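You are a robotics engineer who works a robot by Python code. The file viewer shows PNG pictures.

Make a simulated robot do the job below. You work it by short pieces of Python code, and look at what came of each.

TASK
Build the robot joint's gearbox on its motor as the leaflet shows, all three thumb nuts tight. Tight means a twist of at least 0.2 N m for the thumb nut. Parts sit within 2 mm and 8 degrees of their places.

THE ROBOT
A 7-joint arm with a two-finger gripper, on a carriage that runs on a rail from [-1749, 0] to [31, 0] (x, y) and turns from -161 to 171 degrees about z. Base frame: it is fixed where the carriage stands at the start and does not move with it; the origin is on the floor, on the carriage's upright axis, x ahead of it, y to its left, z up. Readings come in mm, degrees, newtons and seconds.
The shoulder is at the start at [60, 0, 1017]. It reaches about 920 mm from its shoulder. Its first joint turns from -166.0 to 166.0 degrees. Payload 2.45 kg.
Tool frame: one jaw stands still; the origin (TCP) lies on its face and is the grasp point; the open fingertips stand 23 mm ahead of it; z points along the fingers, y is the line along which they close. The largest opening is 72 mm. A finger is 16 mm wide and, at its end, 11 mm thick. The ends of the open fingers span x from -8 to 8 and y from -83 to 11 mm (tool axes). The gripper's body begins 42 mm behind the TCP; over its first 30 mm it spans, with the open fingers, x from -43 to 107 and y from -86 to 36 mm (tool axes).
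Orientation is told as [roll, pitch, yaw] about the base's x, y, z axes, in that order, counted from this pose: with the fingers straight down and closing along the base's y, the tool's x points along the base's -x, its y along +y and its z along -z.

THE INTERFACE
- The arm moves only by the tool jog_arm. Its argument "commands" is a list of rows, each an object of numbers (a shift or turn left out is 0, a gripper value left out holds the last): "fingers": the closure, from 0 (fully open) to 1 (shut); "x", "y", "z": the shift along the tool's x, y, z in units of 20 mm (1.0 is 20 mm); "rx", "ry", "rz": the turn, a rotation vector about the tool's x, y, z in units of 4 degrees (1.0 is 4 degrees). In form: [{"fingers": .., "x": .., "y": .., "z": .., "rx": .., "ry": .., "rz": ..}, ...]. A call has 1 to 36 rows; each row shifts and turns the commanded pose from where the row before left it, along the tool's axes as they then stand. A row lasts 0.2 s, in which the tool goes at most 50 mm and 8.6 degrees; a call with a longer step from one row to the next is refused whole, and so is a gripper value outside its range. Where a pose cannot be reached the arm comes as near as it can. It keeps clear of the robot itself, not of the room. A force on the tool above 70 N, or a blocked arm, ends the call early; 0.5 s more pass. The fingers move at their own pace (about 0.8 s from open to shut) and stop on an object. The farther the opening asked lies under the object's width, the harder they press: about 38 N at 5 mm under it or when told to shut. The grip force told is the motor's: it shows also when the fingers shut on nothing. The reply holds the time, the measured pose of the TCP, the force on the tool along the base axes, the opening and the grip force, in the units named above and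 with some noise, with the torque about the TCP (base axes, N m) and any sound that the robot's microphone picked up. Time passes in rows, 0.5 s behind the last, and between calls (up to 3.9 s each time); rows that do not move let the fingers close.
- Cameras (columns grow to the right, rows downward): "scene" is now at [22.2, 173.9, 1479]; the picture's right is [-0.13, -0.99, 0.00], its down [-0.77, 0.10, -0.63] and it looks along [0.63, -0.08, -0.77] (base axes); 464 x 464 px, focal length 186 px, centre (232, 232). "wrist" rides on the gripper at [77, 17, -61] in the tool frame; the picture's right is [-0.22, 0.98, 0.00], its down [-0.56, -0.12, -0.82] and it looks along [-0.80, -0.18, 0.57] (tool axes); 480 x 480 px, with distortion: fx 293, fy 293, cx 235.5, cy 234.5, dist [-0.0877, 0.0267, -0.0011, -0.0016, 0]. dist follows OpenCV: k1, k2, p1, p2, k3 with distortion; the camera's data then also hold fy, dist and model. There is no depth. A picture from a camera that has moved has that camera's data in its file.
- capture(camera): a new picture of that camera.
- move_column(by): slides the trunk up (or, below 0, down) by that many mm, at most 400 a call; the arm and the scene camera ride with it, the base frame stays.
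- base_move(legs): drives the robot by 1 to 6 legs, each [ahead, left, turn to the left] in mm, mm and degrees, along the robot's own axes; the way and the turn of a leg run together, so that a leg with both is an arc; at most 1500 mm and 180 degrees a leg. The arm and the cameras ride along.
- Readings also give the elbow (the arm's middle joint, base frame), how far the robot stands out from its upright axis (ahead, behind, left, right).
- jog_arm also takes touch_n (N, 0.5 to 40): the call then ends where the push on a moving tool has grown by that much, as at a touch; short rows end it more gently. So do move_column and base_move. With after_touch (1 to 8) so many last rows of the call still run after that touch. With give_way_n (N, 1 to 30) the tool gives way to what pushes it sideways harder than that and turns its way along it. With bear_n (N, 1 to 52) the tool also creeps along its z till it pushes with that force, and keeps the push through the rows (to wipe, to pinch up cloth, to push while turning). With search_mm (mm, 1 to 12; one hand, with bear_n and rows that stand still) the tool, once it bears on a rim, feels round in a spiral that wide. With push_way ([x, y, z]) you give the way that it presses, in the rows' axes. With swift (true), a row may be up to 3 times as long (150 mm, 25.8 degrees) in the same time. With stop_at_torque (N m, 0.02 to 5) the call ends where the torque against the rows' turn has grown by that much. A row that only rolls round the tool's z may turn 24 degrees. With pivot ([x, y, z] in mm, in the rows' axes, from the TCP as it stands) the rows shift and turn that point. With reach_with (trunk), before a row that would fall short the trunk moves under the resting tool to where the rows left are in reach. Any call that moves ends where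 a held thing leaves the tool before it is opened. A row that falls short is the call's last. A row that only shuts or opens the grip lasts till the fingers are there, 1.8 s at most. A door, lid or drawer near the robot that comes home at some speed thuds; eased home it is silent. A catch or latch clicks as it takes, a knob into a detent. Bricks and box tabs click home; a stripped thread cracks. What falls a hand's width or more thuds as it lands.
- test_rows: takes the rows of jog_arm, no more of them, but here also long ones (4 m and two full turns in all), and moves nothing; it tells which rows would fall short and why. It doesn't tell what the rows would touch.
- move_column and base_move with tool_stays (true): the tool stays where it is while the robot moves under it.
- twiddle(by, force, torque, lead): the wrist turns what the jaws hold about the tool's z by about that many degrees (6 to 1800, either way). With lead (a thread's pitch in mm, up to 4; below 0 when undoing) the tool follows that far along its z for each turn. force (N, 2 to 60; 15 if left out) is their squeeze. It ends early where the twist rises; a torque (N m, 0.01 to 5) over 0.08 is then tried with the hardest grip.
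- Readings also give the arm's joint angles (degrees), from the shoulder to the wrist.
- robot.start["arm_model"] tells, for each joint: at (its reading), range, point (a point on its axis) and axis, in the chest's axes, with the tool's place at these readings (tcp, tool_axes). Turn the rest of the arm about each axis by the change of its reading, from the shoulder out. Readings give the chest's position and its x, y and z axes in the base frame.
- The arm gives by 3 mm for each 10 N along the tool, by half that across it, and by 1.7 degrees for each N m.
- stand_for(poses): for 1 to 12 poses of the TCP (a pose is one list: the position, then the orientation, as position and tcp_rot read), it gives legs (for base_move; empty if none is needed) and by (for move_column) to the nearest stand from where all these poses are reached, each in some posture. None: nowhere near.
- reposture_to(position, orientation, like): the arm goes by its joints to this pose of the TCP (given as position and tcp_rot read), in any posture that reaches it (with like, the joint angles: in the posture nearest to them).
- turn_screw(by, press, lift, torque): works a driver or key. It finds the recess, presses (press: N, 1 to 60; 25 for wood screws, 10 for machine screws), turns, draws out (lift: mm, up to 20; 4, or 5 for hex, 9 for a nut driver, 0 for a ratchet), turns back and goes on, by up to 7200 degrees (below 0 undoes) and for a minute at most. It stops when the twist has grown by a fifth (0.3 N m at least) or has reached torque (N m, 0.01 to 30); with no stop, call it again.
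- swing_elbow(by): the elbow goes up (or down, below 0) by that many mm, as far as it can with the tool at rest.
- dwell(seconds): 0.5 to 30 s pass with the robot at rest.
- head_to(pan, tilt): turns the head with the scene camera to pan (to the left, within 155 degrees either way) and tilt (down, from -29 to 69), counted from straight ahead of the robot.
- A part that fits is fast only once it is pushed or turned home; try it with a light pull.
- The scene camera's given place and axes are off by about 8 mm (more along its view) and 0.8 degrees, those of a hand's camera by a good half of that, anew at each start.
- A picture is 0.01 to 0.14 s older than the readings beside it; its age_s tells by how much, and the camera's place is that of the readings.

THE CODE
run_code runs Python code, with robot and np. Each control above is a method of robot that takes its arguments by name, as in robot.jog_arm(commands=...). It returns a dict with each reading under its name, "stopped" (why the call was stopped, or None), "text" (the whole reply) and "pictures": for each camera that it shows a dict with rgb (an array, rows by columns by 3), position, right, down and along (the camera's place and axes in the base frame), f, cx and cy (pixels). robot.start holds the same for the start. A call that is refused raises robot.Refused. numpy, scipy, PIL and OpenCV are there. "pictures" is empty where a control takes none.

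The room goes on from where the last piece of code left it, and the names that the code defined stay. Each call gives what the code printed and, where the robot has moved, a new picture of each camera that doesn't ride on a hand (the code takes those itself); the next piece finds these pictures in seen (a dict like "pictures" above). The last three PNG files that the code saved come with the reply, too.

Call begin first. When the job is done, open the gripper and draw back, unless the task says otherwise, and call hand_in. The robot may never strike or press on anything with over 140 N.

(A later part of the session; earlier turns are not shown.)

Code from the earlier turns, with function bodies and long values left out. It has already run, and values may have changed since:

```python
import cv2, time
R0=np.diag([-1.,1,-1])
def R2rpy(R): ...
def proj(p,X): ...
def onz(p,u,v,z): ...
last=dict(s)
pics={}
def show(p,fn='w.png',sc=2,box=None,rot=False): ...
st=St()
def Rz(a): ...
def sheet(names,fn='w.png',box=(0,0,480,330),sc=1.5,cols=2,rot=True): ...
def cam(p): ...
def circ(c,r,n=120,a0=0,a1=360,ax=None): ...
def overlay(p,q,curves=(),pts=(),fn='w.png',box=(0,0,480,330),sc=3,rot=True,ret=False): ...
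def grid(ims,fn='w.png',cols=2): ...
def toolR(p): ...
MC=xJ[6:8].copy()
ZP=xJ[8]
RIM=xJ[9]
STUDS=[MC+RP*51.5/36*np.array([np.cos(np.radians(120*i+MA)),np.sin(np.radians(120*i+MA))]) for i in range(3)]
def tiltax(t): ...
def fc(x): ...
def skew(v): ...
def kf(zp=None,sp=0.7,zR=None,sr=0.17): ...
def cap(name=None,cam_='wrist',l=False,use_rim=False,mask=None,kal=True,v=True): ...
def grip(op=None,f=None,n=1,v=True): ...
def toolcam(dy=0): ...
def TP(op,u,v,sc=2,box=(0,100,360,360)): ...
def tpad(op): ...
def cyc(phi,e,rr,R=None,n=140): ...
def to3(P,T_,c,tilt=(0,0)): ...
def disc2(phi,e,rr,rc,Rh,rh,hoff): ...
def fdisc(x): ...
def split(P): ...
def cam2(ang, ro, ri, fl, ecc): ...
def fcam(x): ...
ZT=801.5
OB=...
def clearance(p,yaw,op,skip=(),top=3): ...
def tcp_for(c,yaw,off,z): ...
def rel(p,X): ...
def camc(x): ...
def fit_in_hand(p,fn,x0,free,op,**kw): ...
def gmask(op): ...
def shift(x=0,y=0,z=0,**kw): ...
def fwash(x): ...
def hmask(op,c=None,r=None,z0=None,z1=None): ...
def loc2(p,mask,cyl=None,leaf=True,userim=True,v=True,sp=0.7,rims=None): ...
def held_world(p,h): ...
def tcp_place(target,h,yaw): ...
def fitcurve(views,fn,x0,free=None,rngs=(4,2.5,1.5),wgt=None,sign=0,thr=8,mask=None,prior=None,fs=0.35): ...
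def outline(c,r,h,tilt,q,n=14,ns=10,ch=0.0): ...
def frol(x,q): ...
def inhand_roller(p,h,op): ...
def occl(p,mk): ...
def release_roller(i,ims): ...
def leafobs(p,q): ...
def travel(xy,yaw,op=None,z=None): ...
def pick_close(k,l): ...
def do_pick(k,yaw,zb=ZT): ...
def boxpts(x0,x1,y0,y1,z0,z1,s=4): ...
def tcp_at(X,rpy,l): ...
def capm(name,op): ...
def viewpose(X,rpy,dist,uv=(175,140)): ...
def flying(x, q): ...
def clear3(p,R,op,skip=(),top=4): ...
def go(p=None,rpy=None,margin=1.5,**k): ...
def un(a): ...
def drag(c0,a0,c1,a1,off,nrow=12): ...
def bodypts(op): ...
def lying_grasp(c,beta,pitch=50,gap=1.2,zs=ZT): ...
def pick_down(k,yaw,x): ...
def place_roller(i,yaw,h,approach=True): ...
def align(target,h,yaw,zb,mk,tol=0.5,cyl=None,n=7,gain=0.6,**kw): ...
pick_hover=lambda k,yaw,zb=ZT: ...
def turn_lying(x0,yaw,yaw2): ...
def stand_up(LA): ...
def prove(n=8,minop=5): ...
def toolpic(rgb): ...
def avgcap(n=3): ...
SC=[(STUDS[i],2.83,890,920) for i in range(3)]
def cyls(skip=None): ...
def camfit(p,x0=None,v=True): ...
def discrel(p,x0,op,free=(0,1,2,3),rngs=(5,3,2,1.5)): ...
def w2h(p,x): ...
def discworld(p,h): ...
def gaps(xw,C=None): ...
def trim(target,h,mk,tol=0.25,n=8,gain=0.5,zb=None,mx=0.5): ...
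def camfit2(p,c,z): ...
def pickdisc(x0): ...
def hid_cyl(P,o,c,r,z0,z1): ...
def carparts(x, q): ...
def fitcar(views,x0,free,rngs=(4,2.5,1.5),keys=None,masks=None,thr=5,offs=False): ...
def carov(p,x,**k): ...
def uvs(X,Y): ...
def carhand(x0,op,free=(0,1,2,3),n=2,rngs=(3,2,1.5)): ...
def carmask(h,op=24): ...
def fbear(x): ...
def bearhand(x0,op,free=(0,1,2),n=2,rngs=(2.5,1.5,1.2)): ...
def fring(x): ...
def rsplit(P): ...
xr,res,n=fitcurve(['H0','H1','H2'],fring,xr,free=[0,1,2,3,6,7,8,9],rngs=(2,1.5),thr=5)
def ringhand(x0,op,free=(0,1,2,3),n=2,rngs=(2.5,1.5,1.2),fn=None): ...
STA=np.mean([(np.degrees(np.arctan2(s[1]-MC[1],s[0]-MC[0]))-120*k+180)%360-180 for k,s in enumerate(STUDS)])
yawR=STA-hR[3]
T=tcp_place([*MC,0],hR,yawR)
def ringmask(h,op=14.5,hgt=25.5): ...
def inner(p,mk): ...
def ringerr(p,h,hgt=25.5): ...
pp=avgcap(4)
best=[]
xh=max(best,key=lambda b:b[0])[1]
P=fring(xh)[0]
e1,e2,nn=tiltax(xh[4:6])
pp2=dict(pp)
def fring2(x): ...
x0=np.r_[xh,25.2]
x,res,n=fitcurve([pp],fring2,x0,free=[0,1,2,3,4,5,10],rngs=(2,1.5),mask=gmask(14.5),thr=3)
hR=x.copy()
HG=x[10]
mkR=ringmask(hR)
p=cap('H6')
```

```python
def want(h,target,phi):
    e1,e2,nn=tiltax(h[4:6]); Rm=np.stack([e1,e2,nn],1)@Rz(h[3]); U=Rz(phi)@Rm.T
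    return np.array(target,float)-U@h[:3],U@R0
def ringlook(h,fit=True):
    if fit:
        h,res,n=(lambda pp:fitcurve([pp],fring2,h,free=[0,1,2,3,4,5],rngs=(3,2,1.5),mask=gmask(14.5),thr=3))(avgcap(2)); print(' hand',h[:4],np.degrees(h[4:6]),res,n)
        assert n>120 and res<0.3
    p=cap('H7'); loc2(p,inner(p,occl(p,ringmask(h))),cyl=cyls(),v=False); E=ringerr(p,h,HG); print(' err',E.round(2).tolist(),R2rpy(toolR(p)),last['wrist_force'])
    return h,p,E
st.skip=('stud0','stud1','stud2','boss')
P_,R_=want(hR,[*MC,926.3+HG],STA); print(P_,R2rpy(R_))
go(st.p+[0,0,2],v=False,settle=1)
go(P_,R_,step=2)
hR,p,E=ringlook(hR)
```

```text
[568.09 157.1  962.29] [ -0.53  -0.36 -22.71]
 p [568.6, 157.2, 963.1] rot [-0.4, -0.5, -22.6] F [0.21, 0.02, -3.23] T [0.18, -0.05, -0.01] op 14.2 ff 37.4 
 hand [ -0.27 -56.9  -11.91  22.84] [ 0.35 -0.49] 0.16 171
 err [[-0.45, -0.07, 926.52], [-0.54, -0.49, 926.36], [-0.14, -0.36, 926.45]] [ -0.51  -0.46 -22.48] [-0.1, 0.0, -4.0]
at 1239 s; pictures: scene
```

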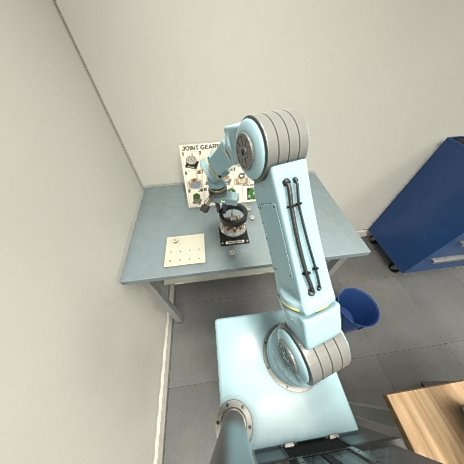

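```python
def ringcorr(E,dz=0,g=1.0):
    S=np.array([s[:2] for s in STUDS])-MC; m=E[:,:2].mean(0)
    th=np.mean([np.cross(S[k],E[k,:2]-m)/51.3**2 for k in range(3)])
    Rr=Rz(-np.degrees(th)*g); c=np.r_[MC,0]
    pn=c+Rr@(st.p-c)-np.r_[m*g,-dz]
    return pn,Rr@st.R
pn,Rn=ringcorr(E,dz=-1.2,g=0.9)
go(pn,Rn,step=1,free=False,v=False)
hR,p,E=ringlook(hR,fit=False)
r=go(st.p+[0,0,-7],step=0.7,touch_n=3,vert=True,free=False)
hR,p,E=ringlook(hR)
show(p,'a.png',sc=3,box=(0,0,330,300),rot=True)
```

```text
err [[0.0, 0.07, 925.23], [0.01, -0.18, 924.96], [0.22, -0.05, 925.04]] [ -0.47  -0.53 -22.61] [0.6, 0.0, -2.1]
 p [568.4, 157.7, 954.9] rot [-0.4, -0.4, -22.7] F [-1.0, -0.1, -3.9] T [0.19, -0.09, -0.07] op 14.2 ff 38.0 stopped in row 11: the force on the tool changed by as much as was asked; the commanded pose now lies on the row's line, as far along as the tool got
 hand [ -0.3  -56.9  -11.9   22.72] [ 0.39 -0.49] 0.17 170
 err [[0.06, 0.06, 919.0], [0.19, 0.03, 918.98], [0.15, 0.16, 919.03]] [ -0.52  -0.4  -22.66] [-1.0, -0.1, -3.9]
at 1242 s; pictures: scene, a.png
```

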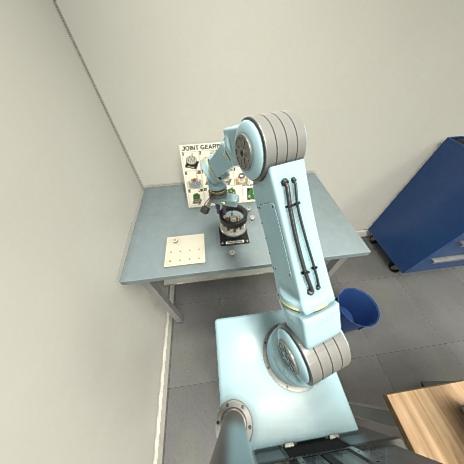

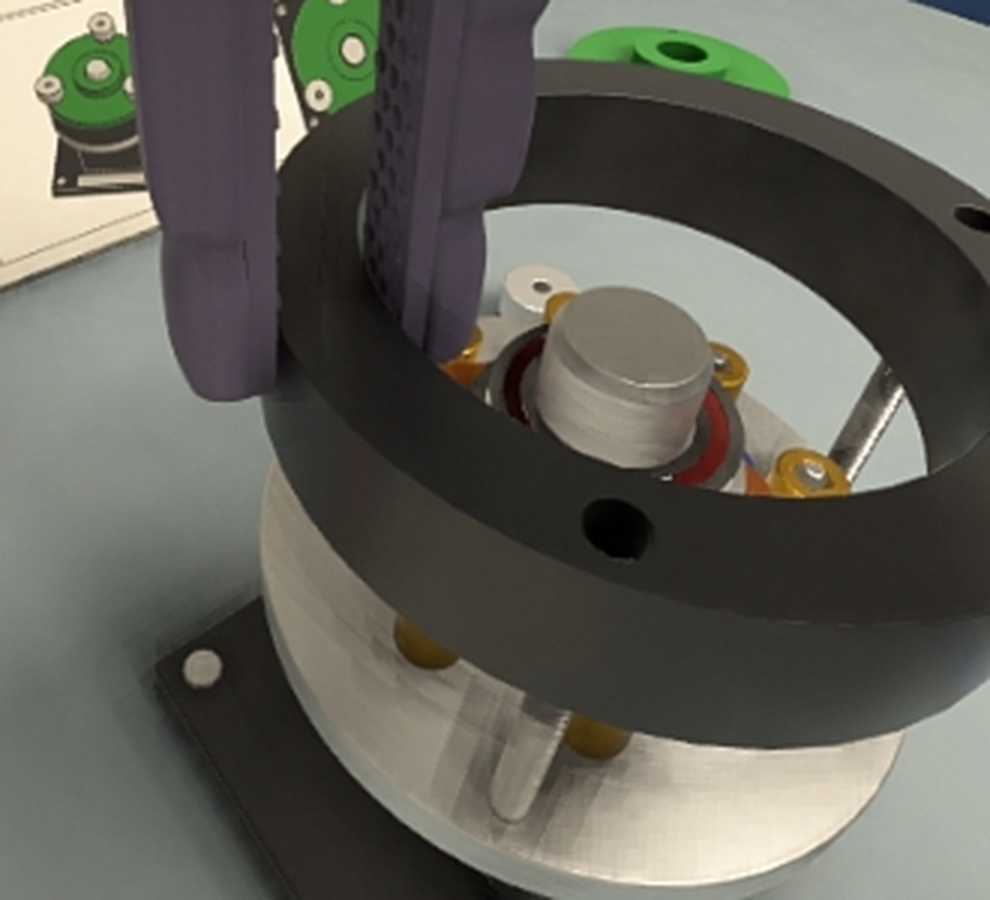

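```python
st.skip=('stud0','stud1','stud2','boss','bearM','carM')+tuple('pin%d'%i for i in range(8))+('odiscM',)
for it in range(8):
    z=max(p['ttcp'][2]-8,920.8)
    pn,Rn=ringcorr(E,dz=z-p['ttcp'][2],g=0.5)
    r=go(pn,Rn,step=1,touch_n=6,vert=True,free=False)
    hR,p,E=ringlook(hR,fit=(it%2==1))
    if p['ttcp'][2]<921.6: break
    if r['stopped'] and abs(last['wrist_force'][2]+3)>3: break
show(p,'a.png',sc=3,box=(0,0,330,300),rot=True)
```

```text
p [568.5, 157.2, 947.7] rot [-0.4, -0.4, -22.7] F [-0.75, 0.18, -2.86] T [0.18, -0.06, -0.02] op 14.2 ff 38.0 
 err [[0.16, -0.0, 910.59], [0.34, 0.04, 910.56], [0.22, 0.17, 910.55]] [ -0.47  -0.41 -22.71] [0.0, -0.3, -2.8]
 p [568.2, 158.1, 938.6] rot [-0.4, -0.4, -22.7] F [-1.0, 0.47, -2.71] T [0.15, -0.06, -0.11] op 14.2 ff 38.1 
 hand [ -0.38 -56.9  -11.86  22.75] [ 0.43 -0.54] 0.2 167
 err [[0.3, 0.34, 902.94], [0.51, 0.45, 903.02], [0.31, 0.58, 903.01]] [ -0.56  -0.38 -22.79] [-1.1, -0.6, -3.3]
 p [568.6, 157.9, 930.8] rot [-0.4, -0.4, -22.7] F [-0.71, 0.38, -2.54] T [0.16, -0.06, -0.11] op 14.2 ff 38.0 
 err [[0.2, -0.05, 894.57], [0.32, -0.1, 894.64], [0.3, 0.03, 894.49]] [ -0.45  -0.4  -22.67] [-1.3, -1.3, -3.0]
 p [568.5, 157.3, 923.1] rot [-0.4, -0.4, -22.7] F [-0.47, 0.38, -2.74] T [0.16, -0.07, -0.06] op 14.2 ff 38.0 
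 hand [ -0.43 -56.95 -11.93  22.34] [ 0.35 -0.49] 0.21 158
 err [[0.05, -0.4, 886.81], [0.44, 0.0, 886.73], [-0.11, 0.13, 886.9]] [ -0.59  -0.39 -22.6 ] [-0.3, 0.6, -1.6]
 p [569.0, 156.8, 920.3] rot [-0.4, -0.4, -22.7] F [-0.51, 0.96, -2.47] T [0.22, -0.02, -0.06] op 14.2 ff 37.9 
 err [[0.12, -0.38, 885.04], [0.59, 0.17, 885.01], [-0.12, 0.3, 885.05]] [ -0.51  -0.36 -22.71] [0.6, 1.2, -2.3]
at 1253 s; pictures: scene, a.png
```

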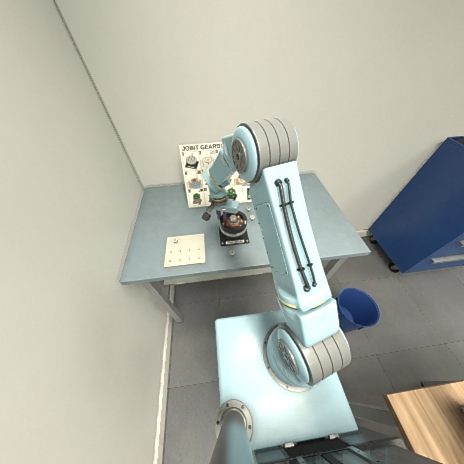

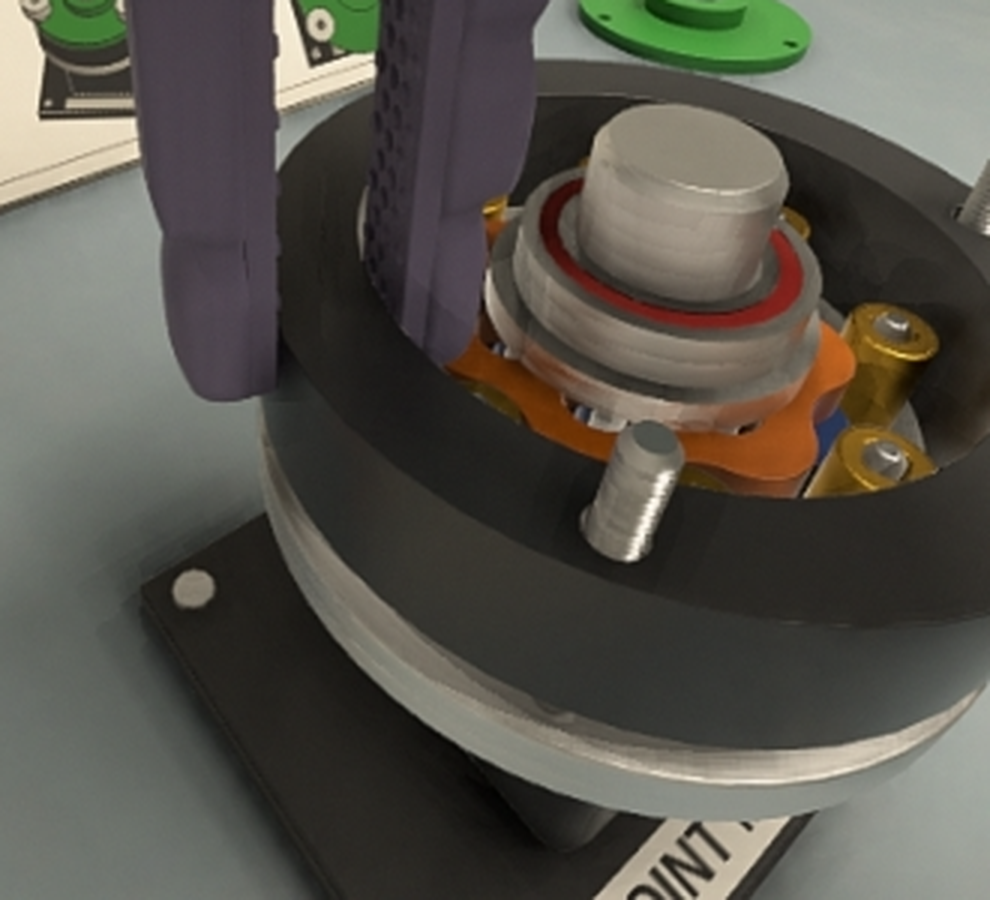

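```python
r=go(st.p+[0,0,-1.1],step=0.6,touch_n=3,vert=True,free=False)
r=grip(18.3,n=3); print(r['text'].split('\n')[-1])
pa=cap('H8')
shift(y=1.5,free=False)
p=cap('H9')
sheet([pa,p],'a.png',box=(0,0,330,300),sc=2.6)
```

```text
p [568.3, 158.1, 919.4] rot [-0.4, -0.4, -22.7] F [-0.79, 0.29, -2.93] T [0.17, -0.03, -0.07] op 14.2 ff 37.9 
grip 0.745 p [568.4, 158.2, 919.5] rot [-0.5, -0.4, -22.1] F [0.33, 0.83, -0.61] T [-0.03, -0.03, 0.0] op 18.0 ff 0.1 
head pan, tilt: [-7.4, 50.8]
 p [569.8, 158.0, 920.2] rot [-0.5, -0.4, -22.1] F [-0.23, 0.28, -0.37] T [0.03, -0.03, -0.01] op 18.0 ff 0.1
at 1256 s; pictures: scene, a.png
```

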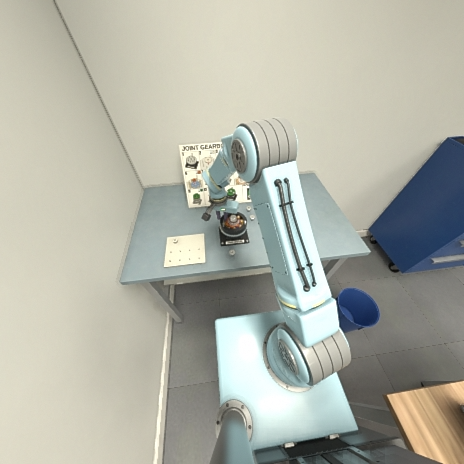

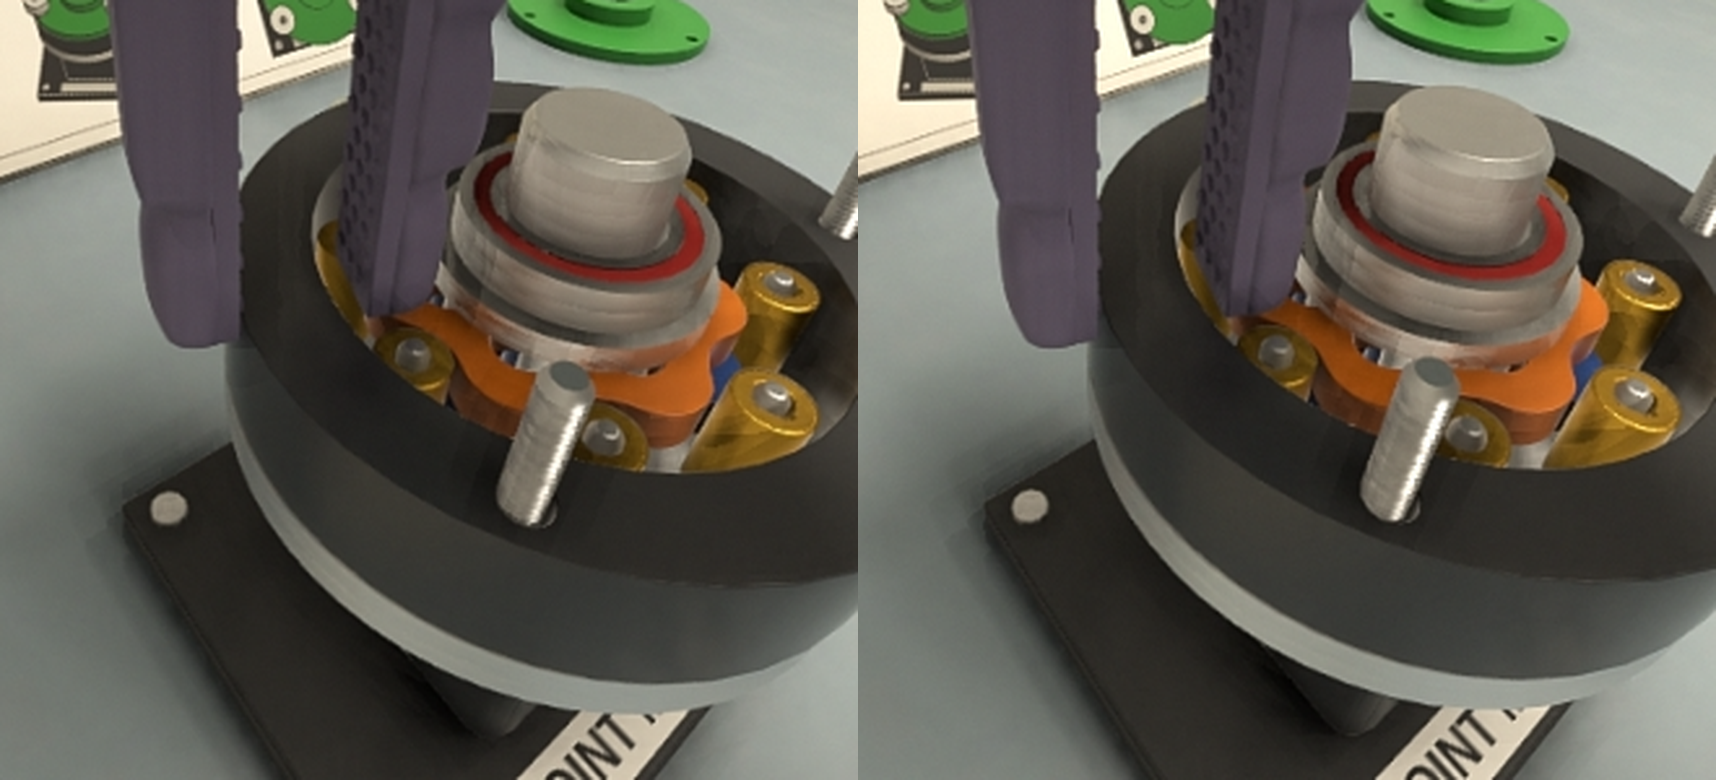

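```python
go([None,None,955],step=4,v=False,free=False)
OB['ringM']=(MC[0],MC[1],57.8,902.0); st.skip=()
print(SC)
T=viewpose([*MC,900],[0,14,-10],185,uv=(150,125)); print(T,clear3(T,[0,14,-10],71))
go([None,None,975],v=False)
go(T,[0,14,-10],fingers=0.0,v=False)
SC=[(np.array(s[:2]),SC[0][1],904,921) for s in STUDS]
def locm(p,mk,rims=None,v=True,leaf=True):
    q=cam(p); a=np.degrees(np.arctan2(*(q['position'][:2]-MC)[::-1]))
    rr=[circ([*MC,ZP],RIM,40,a-40,a+40)] if rims is None else rims
    loc2(p,mk,cyl=SC,rims=rr,v=v,leaf=leaf); kf(zp=p['ttcp'],sp=0.4); return p
p=cap('H10'); locm(p,gmask(71.5))
x0=xr.copy(); x0[:6]=[*MC,901.5,STA,0,0]
xR,res,n=fitcurve([p],lambda x: (lambda P,T_:(P[:180],T_[:180]))(*fring(x)),x0,free=[0,1,2,4,5],rngs=(3,2,1.5),thr=4); print(xR[:2]-MC,xR[2],np.degrees(xR[4:6]),res,n)
overlay(p,cam(p),rsplit(fring(xR)[0])[:2],fn='a.png',sc=4,box=(20,10,290,260))
```

```text
[(array([597.2 , 104.68]), 2.83, 890, 920), (array([520.14, 149.  ]), 2.83, 890, 920), (array([520.28,  60.1 ]), 2.83, 890, 920)]
[571.35 154.01 982.52] [(157.5, 'table', 'fix'), (157.5, 'table', 'mov'), (211.4, 'table', 'body'), (215.2, 'leaflet', 'body')]
loc2 leaf 62 edges 86 tcp [570.65 153.37 981.9 ] sd [0.05 0.03 0.05] res 0.44 rpy [  0.25  13.93 -10.1 ]
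[-0.45 -0.  ] 902.042910459425 [0.08 0.1 ] 0.14 163
at 1260 s; pictures: scene, a.png
```

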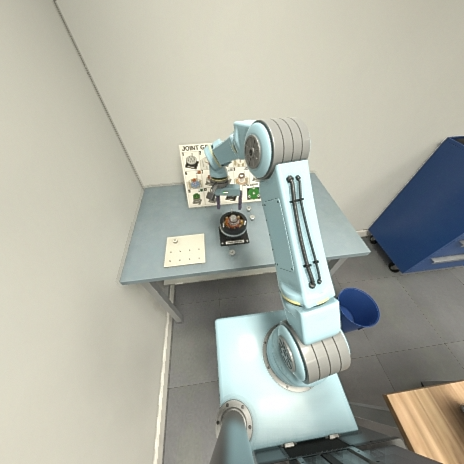

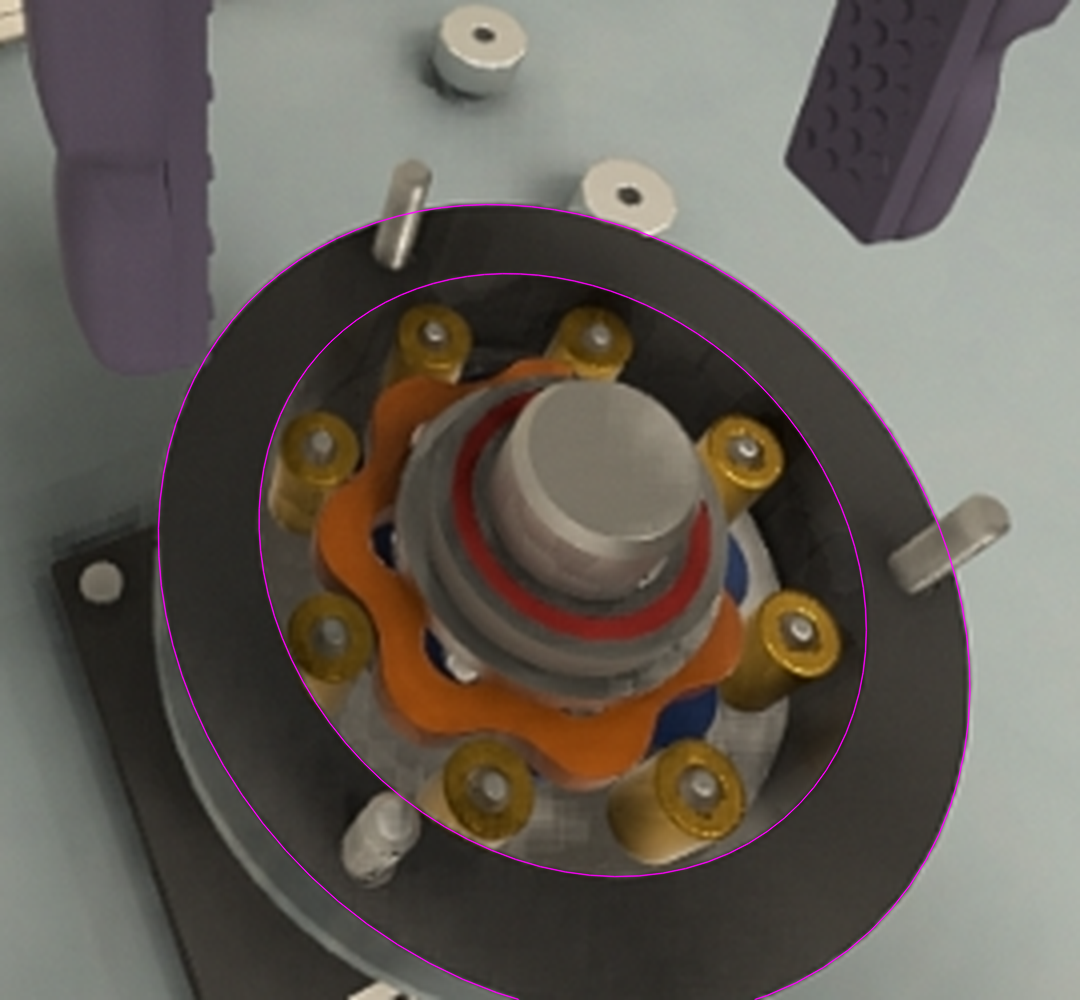

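```python
LC=np.array([720.5,-216.4])
names=[]
go([None,None,982],[0,0,-10],v=False)
for i,yaw in enumerate((-25,15,55)):
    T=viewpose([*LC,808],[0,0,yaw],195,uv=(150,135))
    print(T,clear3(T,[0,0,yaw],71),np.hypot(T[0]-60,T[1]))
    if i==0: travel(T[:2],yaw,op=71)
    go(T,[0,0,yaw],v=False)
    p=cap('L%d'%i,l=True); names.append('L%d'%i)
sheet(names,'a.png',box=(0,0,330,330),sc=2,cols=3)
```

```text
[ 733.24 -157.95  896.58] [(53.3, 'leaflet', 'body'), (61.0, 'leaflet', 'fix'), (62.8, 'leaflet', 'wrist'), (72.9, 'table', 'fix')] 691.5259591912097
loc n 0 0 tcp [ 733.57 -158.12  896.6 ] d [0. 0. 0.] sd [0.5 0.5 0.5] res None rpy [  0.12   0.24 -24.78]
[ 692.69 -163.44  896.58] [(72.9, 'table', 'fix'), (72.9, 'table', 'mov'), (94.8, 'leaflet', 'body'), (96.3, 'leaflet', 'fix')] 653.4627555812502
loc n 43 0 tcp [ 693.33 -163.91  896.37] d [ 0.64 -0.65 -0.3 ] sd [0.09 0.07 0.04] res 0.65 rpy [ 0.11 -0.11 14.96]
[ 665.15 -193.7   896.58] [(72.9, 'table', 'fix'), (72.9, 'table', 'mov'), (117.1, 'leaflet', 'body'), (132.8, 'leaflet', 'mov')] 635.3989172088928
loc n 47 0 tcp [ 664.7  -193.75  896.17] d [-0.25 -0.29 -0.32] sd [0.11 0.21 0.07] res 0.48 rpy [ 0.09 -0.14 55.15]
at 1269 s; pictures: scene, a.png
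```

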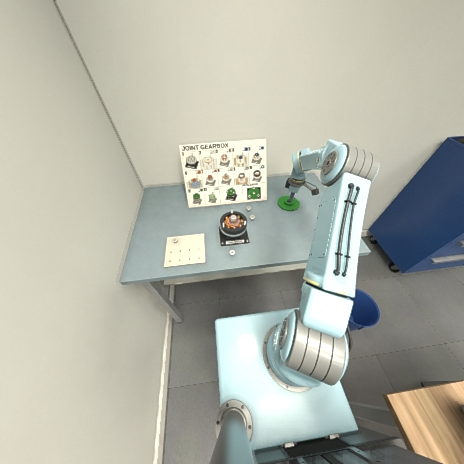

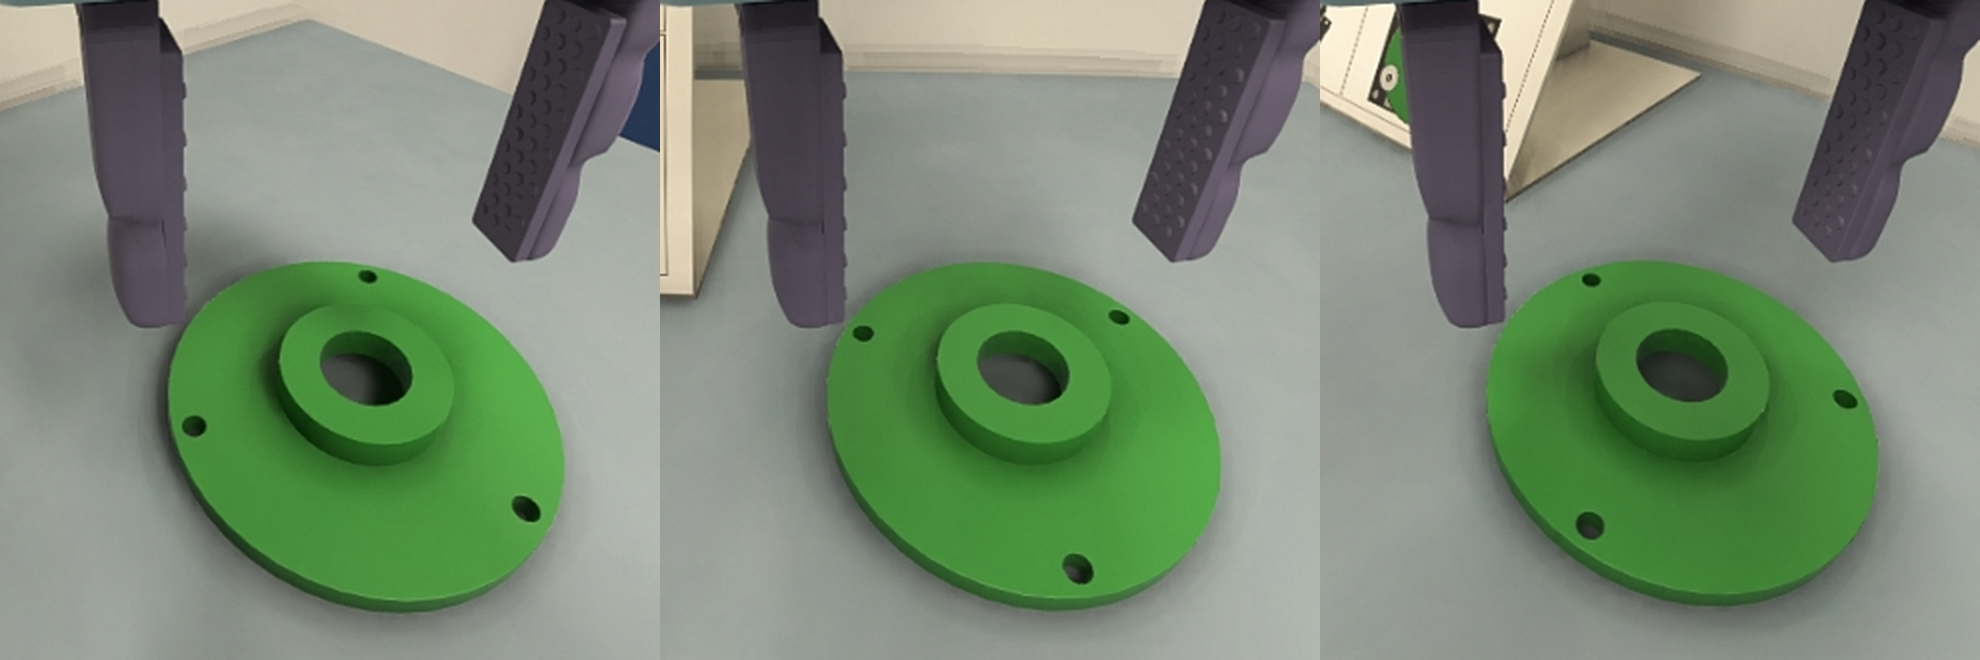

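```python
def flid(x): # cx cy z(plate top) phi tx ty ro rb Rh rh hb rbore
    a=np.exp(1j*np.linspace(0,2*np.pi,90,endpoint=False)); b=np.exp(1j*np.linspace(0,2*np.pi,20,endpoint=False)); c=np.exp(1j*np.linspace(0,2*np.pi,40,endpoint=False))
    P=[x[6]*a];T_=[1j*a]
    for k in range(3): P.append(x[8]*np.exp(1j*np.radians(x[3]+120*k))+x[9]*b); T_.append(-1j*b)
    P1,T1=to3(np.concatenate(P),np.concatenate(T_),x[:3],x[4:6]); nn=tiltax(x[4:6])[2]
    P2,T2=to3(np.r_[x[7]*c,x[11]*c],np.r_[1j*c,-1j*c],np.array(x[:3])+x[10]*nn,x[4:6])
    return np.vstack([P1,P2]),np.vstack([T1,T2])
def lsplit(P): return [P[:90],P[90:110],P[110:130],P[130:150],P[150:190],P[190:230]]
q=cam('L1')
for X,Y in ((863,333),(1119,317),(1078,568)):
    w=onz(q,330-(X-660)/2-.5,330-Y/2-.5,808); print(w,np.hypot(*(w[:2]-LC)),np.degrees(np.arctan2(*(w[:2]-LC)[::-1])))
w=onz(q,330-(863-660)/2-.5,330-333/2-.5,808); ph=np.degrees(np.arctan2(*(w[:2]-LC)[::-1]))
x0=[*LC,807.8,ph,0,0,57.4,24,51.25,3.3,10,12.8]
xl,res,n=fitcurve(['L0','L1','L2'],flid,x0,free=[0,1,2,3,7,10,11],rngs=(7,4,3,2,1.5),thr=4); print(xl,res,n)
xl,res,n=fitcurve(['L0','L1','L2'],flid,xl,free=[0,1,2,3,6,7,8,9,10,11],rngs=(2,1.5),thr=4); print(xl,res,n)
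for k in ('L0','L1','L2'):
    x,res,n=fitcurve([k],flid,xl,free=[0,1,2,3],rngs=(2,1.5),thr=4); print(k,x[:4],res,n)
grid([overlay(pics[k],cam(k),lsplit(flid(xl)[0])+[(circ([*xl[:2],ZT],xl[6],90)[0],(255,0,0))],box=(30,0,260,210),sc=3.6,ret=True) for k in ('L1','L2')],'a.png')
```

```text
[ 741.98 -168.27  808.  ] 52.702015712327906 65.94832088145569
[ 751.62 -257.58  808.  ] 51.619912684130995 -52.91757728823413
[ 669.55 -221.34  808.  ] 51.18737080190678 -174.464598536702
[ 719.76 -215.27  809.3    66.01    0.      0.     57.4    24.87   51.25    3.3    11.23   13.26] 0.42 662
[ 720.36 -215.51  808.52   66.01    0.      0.     57.98   25.05   51.74    3.37   11.34   13.37] 0.24 658
L0 [ 720.24 -215.2   808.96   65.93] 0.08 226
L1 [ 720.67 -215.7   808.19   66.18] 0.07 229
L2 [ 719.66 -214.9   807.92   65.99] 0.08 229
at 1269 s; pictures: a.png
```

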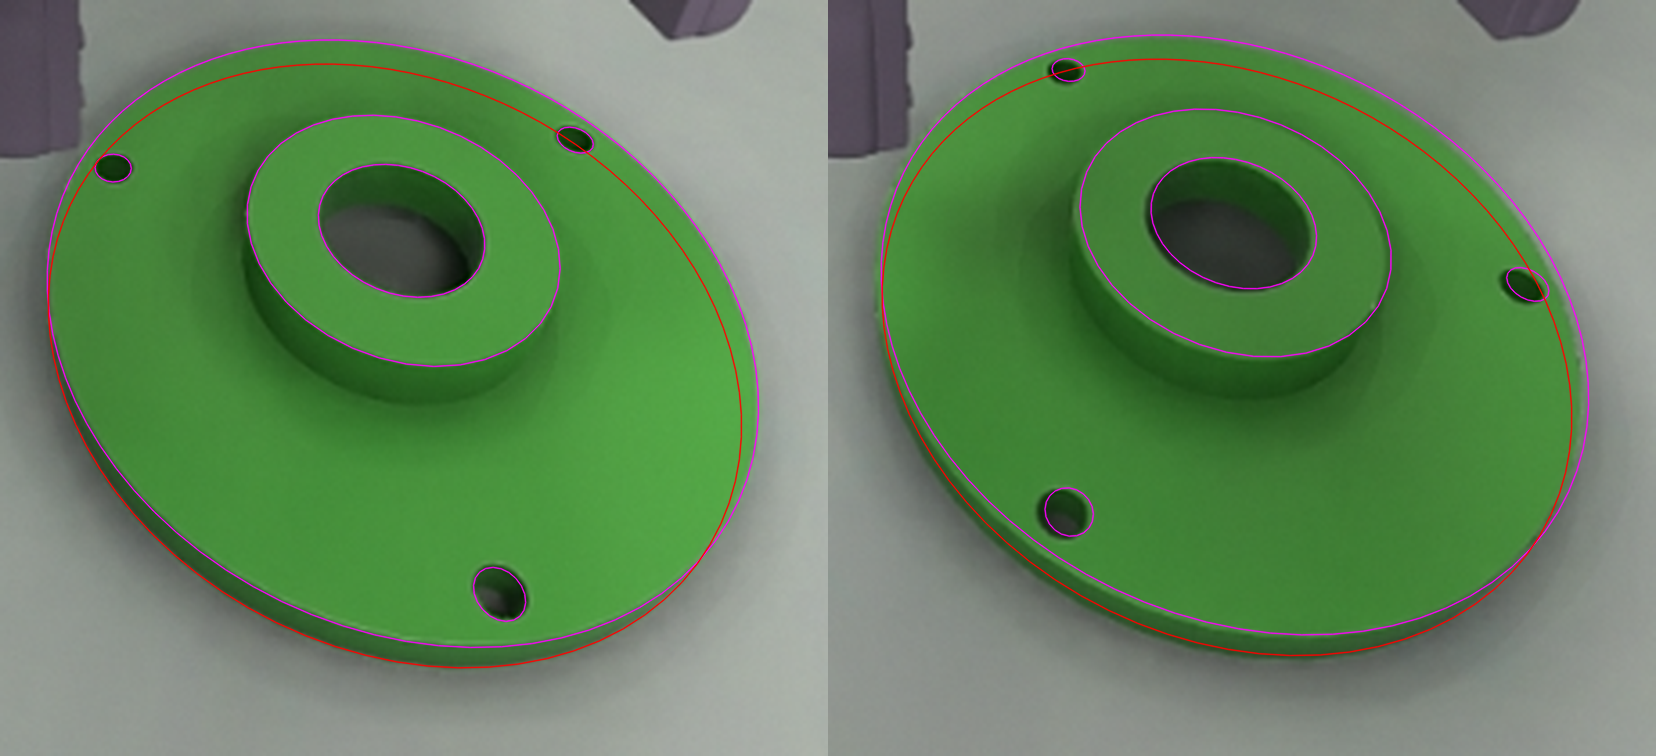

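```python
xl[6:12]*=51.28/xl[8]; xl[:3]=[720.0,-215.2,809.0]; print(xl)
yaw=xl[3]
T=tcp_for(xl[:2],yaw,xl[7]+3,856)
go([T[0],T[1],875],[0,0,yaw],fingers=1-60/71.8,v=False)
go(T,step=10,v=False)
def lidhand(x0,op,free=(0,1,2,3),n=2,rngs=(2.5,1.5,1.2)):
    pp=avgcap(n); pp['op']=op; lidhand.p=pp
    return fitcurve([pp],flid,x0,free=list(free),rngs=rngs,mask=gmask(op),thr=4)
xh=xl.copy(); xh[:4]=[0,-xl[7]-3,xl[2]-856,0]
xh,res,n=lidhand(xh,60,rngs=(5,3,2,1.5)); print(xh[:4],res,n)
st.skip=('lid',)
go(st.p+Rz(yaw)@[xh[0],xh[1]+xl[7]+2.5,xh[2]+23.8],step=3,touch_n=3,vert=True)
xh[:3]=[0,-xl[7]-2.5,-23.8]
xh,res,n=lidhand(xh,60,rngs=(4,3,2,1.5)); print(xh[:4],res,n)
overlay(lidhand.p,cam(lidhand.p),lsplit(flid(xh)[0]),fn='a.png',sc=3,box=(0,30,330,330))
```

```text
[ 720.   -215.2   809.     66.01    0.      0.     57.47   24.83   51.28    3.34   11.24   13.25]
[ -0.03 -26.94 -46.55   0.34] 0.13 217
 p [694.7, -203.6, 833.3] rot [0.1, -0.1, 65.8] F [-0.06, -0.16, -0.26] T [0.04, 0.01, 0.01] op 60.0 ff 0.1 
[ -0.02 -26.9  -23.85   0.35] 0.14 207
at 1273 s; pictures: scene, a.png
```

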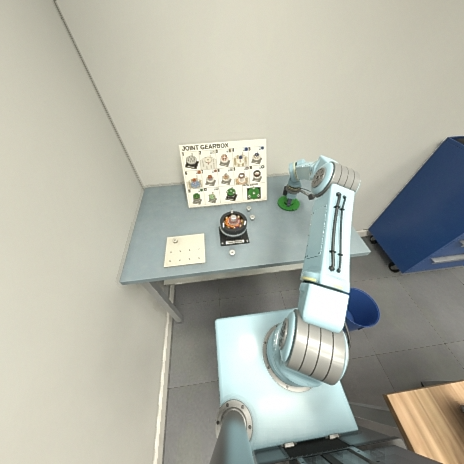

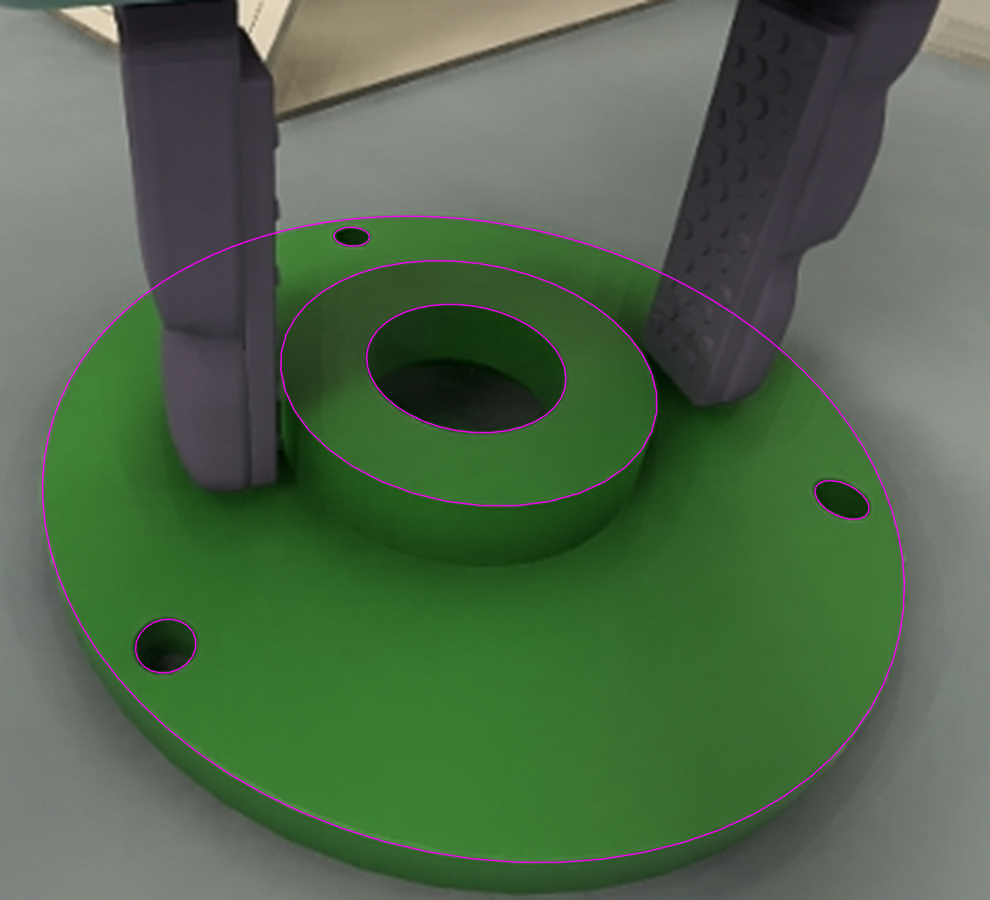

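```python
go(st.p+Rz(yaw)@[0,-2.0,-0.8],free=False,v=False)
grip(0,n=2)
go(st.p+[0,0,36],step=4,v=True)
xh[:3]=[0,-24.3,-23]
xh,res,n=lidhand(xh,48.5,free=(0,1,2,3,4,5),rngs=(4,3,2,1.5)); print(xh[:4],np.degrees(xh[4:6]),res,n)
del OB['lid']; st.skip=()
go([660,-170,None],[0,0,20],step=8,astep=3,v=False)
prove(5,40)
xh,res,n=lidhand(xh,48.5,free=(0,1,2,3,4,5),rngs=(4,3,2,1.5)); print(xh[:4],np.degrees(xh[4:6]),res,n)
assert n>170 and res<0.25
hL=xh.copy(); TL=7.4
P_,R_=want(hL,[*MC,950],STA); print(P_,R2rpy(R_))
go([None,None,P_[2]],R_,step=10,astep=3,v=False)
go(P_,R_,step=10)
xh,res,n=lidhand(xh,48.5,free=(0,1,2,3,4,5),rngs=(4,3,2,1.5)); print(xh[:4],np.degrees(xh[4:6]),res,n)
overlay(lidhand.p,cam(lidhand.p),lsplit(flid(xh)[0]),fn='a.png',sc=2.5)
```

```text
grip 1.000 p [695.7, -204.5, 832.6] rot [0.1, 0.0, 65.8] F [0.21, -0.04, 0.05] T [0.01, 0.07, 0.01] op 48.9 ff 37.2 
 p [697.3, -204.8, 868.3] rot [0.2, 0.0, 65.9] F [0.11, 0.15, -1.74] T [0.02, 0.07, 0.02] op 48.9 ff 37.4 
[ -0.41 -24.41 -23.09   0.38] [-0.01  0.11] 0.12 199
hold proved 48.9 37.4
[ -0.41 -24.41 -23.09   0.39] [0.02 0.11] 0.1 199
[546.4  128.95 973.14] [ 0.11 -0.02 -0.3 ]
 p [547.8, 128.5, 973.5] rot [0.0, 0.0, -0.1] F [0.3, 0.54, -2.39] T [0.03, -0.01, 0.04] op 48.9 ff 37.6 
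[ -0.39 -24.4  -23.08   0.37] [0.06 0.11] 0.14 199
at 1296 s; pictures: scene, a.png
```

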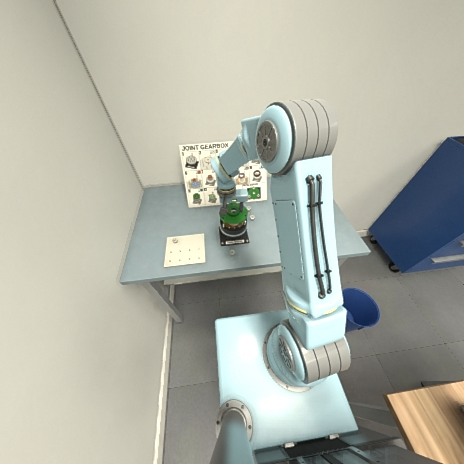

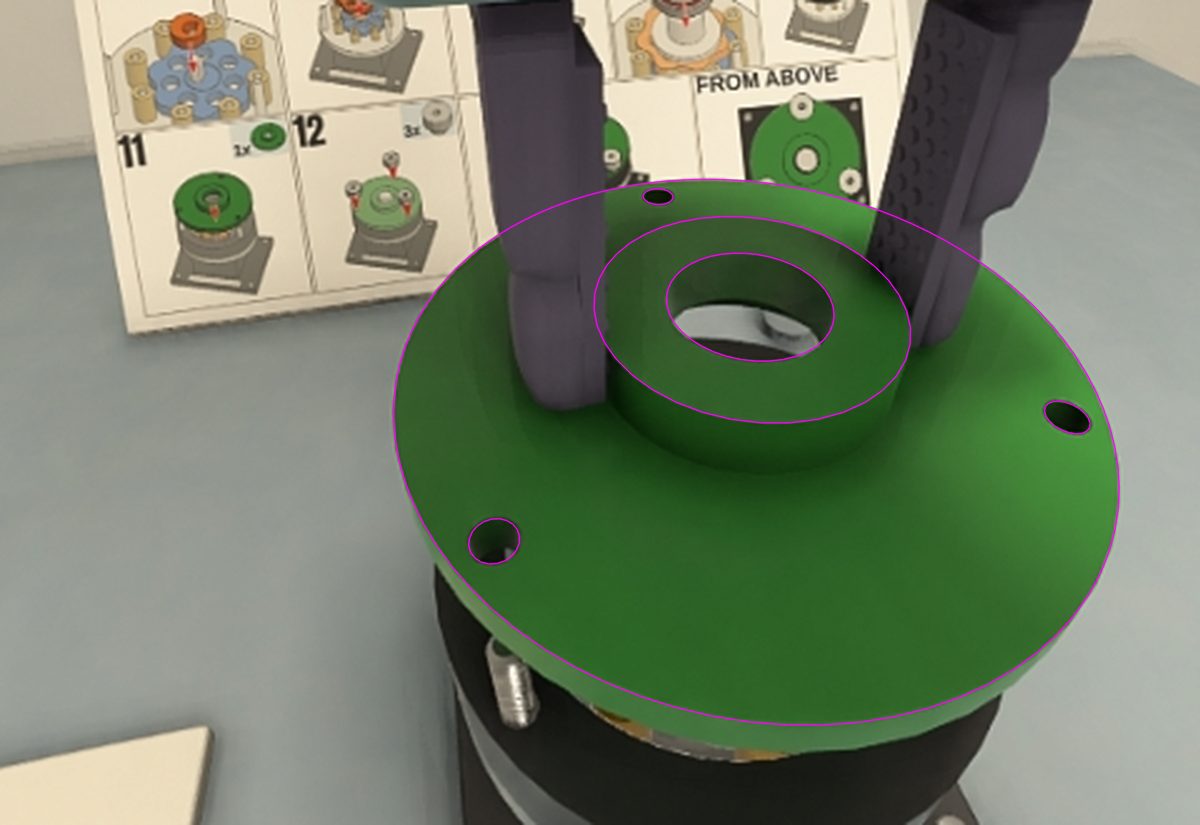

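```python
hL=xh.copy()
def lidmask(h,op=48.5): return hmask(op,h[:2],57.5,h[2]+1,h[2]-TL-1)|hmask(op,h[:2],25,h[2],h[2]+11.3)
def lidlook(h,fit=True):
    if fit:
        h,res,n=lidhand(h,48.5,free=(0,1,2,3,4,5),rngs=(3,2,1.5)); print(' hand',h[:4],np.degrees(h[4:6]),res,n)
        assert n>150 and res<0.25
    p=cap('L7'); locm(p,lidmask(h),v=True); E=ringerr(p,h,TL); print(' err',E.round(2).tolist(),last['wrist_force'])
    return h,p,E
st.skip=('boss','ringM')
go([None,None,957],step=3,v=False)
hL,p,E=lidlook(hL)
pn,Rn=ringcorr(E,dz=-0.7,g=0.9)
go(pn,Rn,step=1,free=False,v=False)
hL,p,E=lidlook(hL,False)
overlay(p,cam(p),[circ([s[0],s[1],904],2.9,24)[0] for s in STUDS],pts=p['edges'],fn='a.png',sc=2.5)
```

```text
hand [ -0.39 -24.41 -23.08   0.36] [0.07 0.11] 0.16 199
loc2 leaf 108 edges 17 tcp [547.19 127.53 957.26] sd [0.07 0.03 0.03] res 0.3 rpy [ 0.    0.01 -0.08]
 err [[0.84, -1.32, 926.71], [0.77, -1.61, 926.73], [1.06, -1.53, 926.89]] [0.1, -0.7, -3.2]
loc2 leaf 107 edges 14 tcp [546.42 129.79 956.28] sd [0.08 0.03 0.03] res 0.23 rpy [ 0.08  0.02 -0.71]
 err [[-0.2, 0.42, 925.68], [0.21, 0.98, 925.79], [-0.48, 1.06, 925.82]] [-0.1, -0.6, -2.0]
at 1299 s; pictures: scene, a.png
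```

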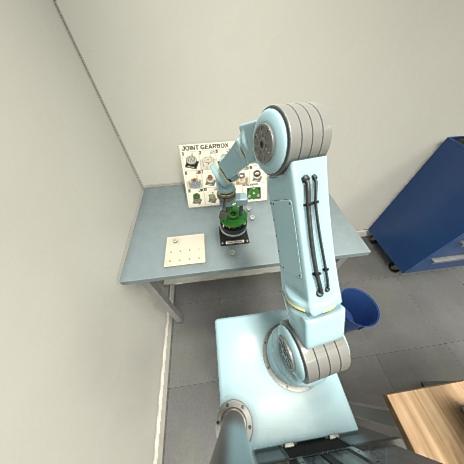

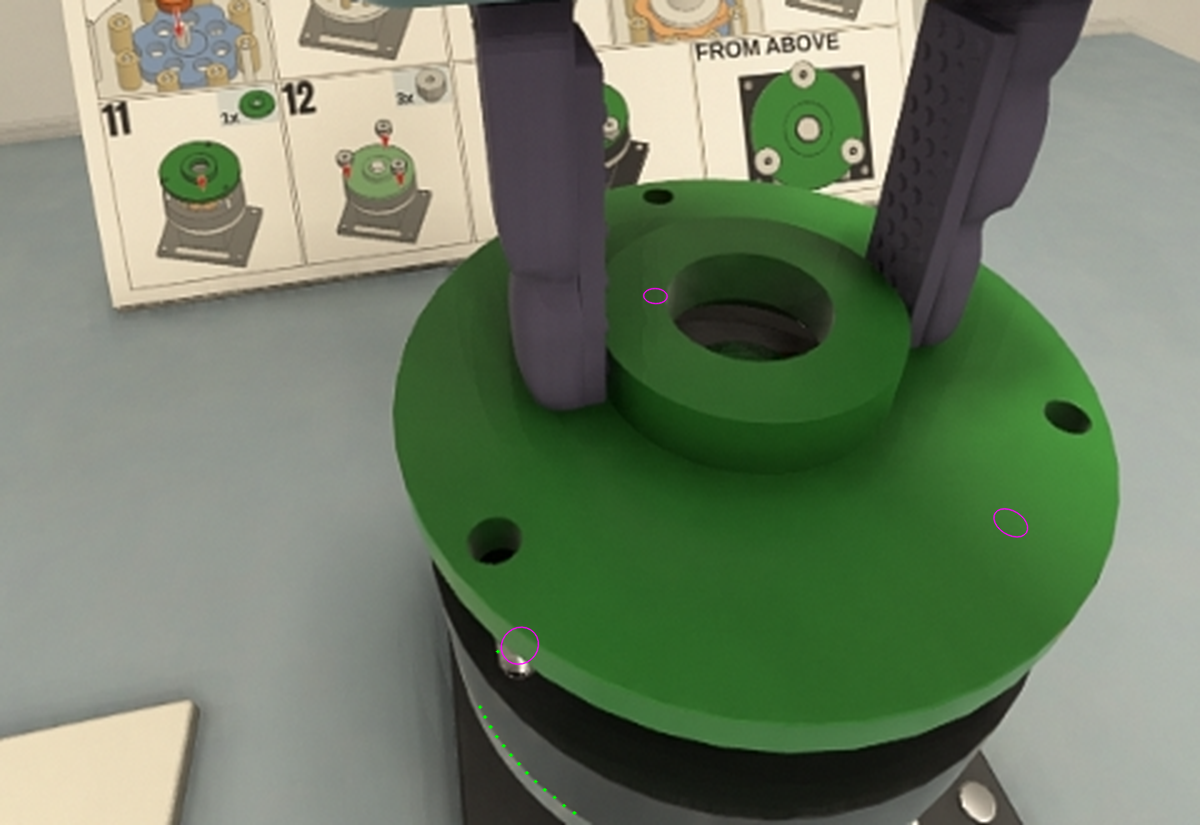

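```python
for it in range(7):
    if np.hypot(E[:,0],E[:,1]).max()<0.5: break
    pn,Rn=ringcorr(E,dz=0,g=0.55)
    go(pn,Rn,step=1,free=False,v=False)
    hL,p,E=lidlook(hL,False)
r=go(st.p+[0,0,-7],step=0.7,touch_n=3,vert=True,free=False)
hL,p,E=lidlook(hL)
show(p,'a.png',sc=3,box=(0,0,350,330),rot=True)
```

```text
loc2 leaf 108 edges 14 tcp [546.57 128.18 956.61] sd [0.08 0.03 0.03] res 0.23 rpy [ 0.26  0.   -0.06]
 err [[0.23, -0.52, 925.96], [0.13, -0.83, 926.17], [0.46, -0.76, 925.93]] [-0.5, -0.9, -2.6]
loc2 leaf 108 edges 14 tcp [546.19 129.49 956.53] sd [0.08 0.03 0.04] res 0.31 rpy [ 0.17  0.01 -0.16]
 err [[-0.2, 0.65, 925.91], [-0.21, 0.47, 926.06], [-0.05, 0.55, 925.96]] [0.1, 0.4, -2.8]
loc2 leaf 108 edges 13 tcp [546.04 129.74 956.51] sd [0.08 0.03 0.03] res 0.29 rpy [ 0.17  0.01 -0.15]
 err [[-0.35, 0.91, 925.88], [-0.37, 0.72, 926.03], [-0.19, 0.8, 925.94]] [-0.5, -0.3, -2.4]
loc2 leaf 107 edges 15 tcp [546.87 128.46 956.72] sd [0.07 0.03 0.03] res 0.22 rpy [ 0.02  0.1  -0.51]
 err [[0.29, -0.76, 926.09], [0.55, -0.47, 926.24], [0.17, -0.4, 926.37]] [1.2, -0.6, -1.5]
loc2 leaf 107 edges 15 tcp [546.74 128.77 957.18] sd [0.07 0.03 0.03] res 0.28 rpy [ 0.02  0.1  -0.5 ]
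 err [[0.17, -0.44, 926.54], [0.42, -0.17, 926.69], [0.06, -0.09, 926.82]] [0.6, -0.1, -2.6]
 p [546.8, 129.2, 949.6] rot [0.2, 0.1, -0.5] F [0.03, -0.51, -1.85] T [0.06, 0.01, 0.03] op 48.9 ff 37.3 
 hand [ -0.4  -24.43 -23.1    0.42] [0.05 0.08] 0.14 198
loc2 leaf 101 edges 15 tcp [546.85 129.59 949.58] sd [0.08 0.03 0.04] res 0.29 rpy [-0.01  0.07 -0.54]
 err [[0.26, 0.37, 918.98], [0.49, 0.61, 919.07], [0.17, 0.69, 919.21]] [-0.9, 0.3, -1.3]
at 1305 s; pictures: scene, a.png
```

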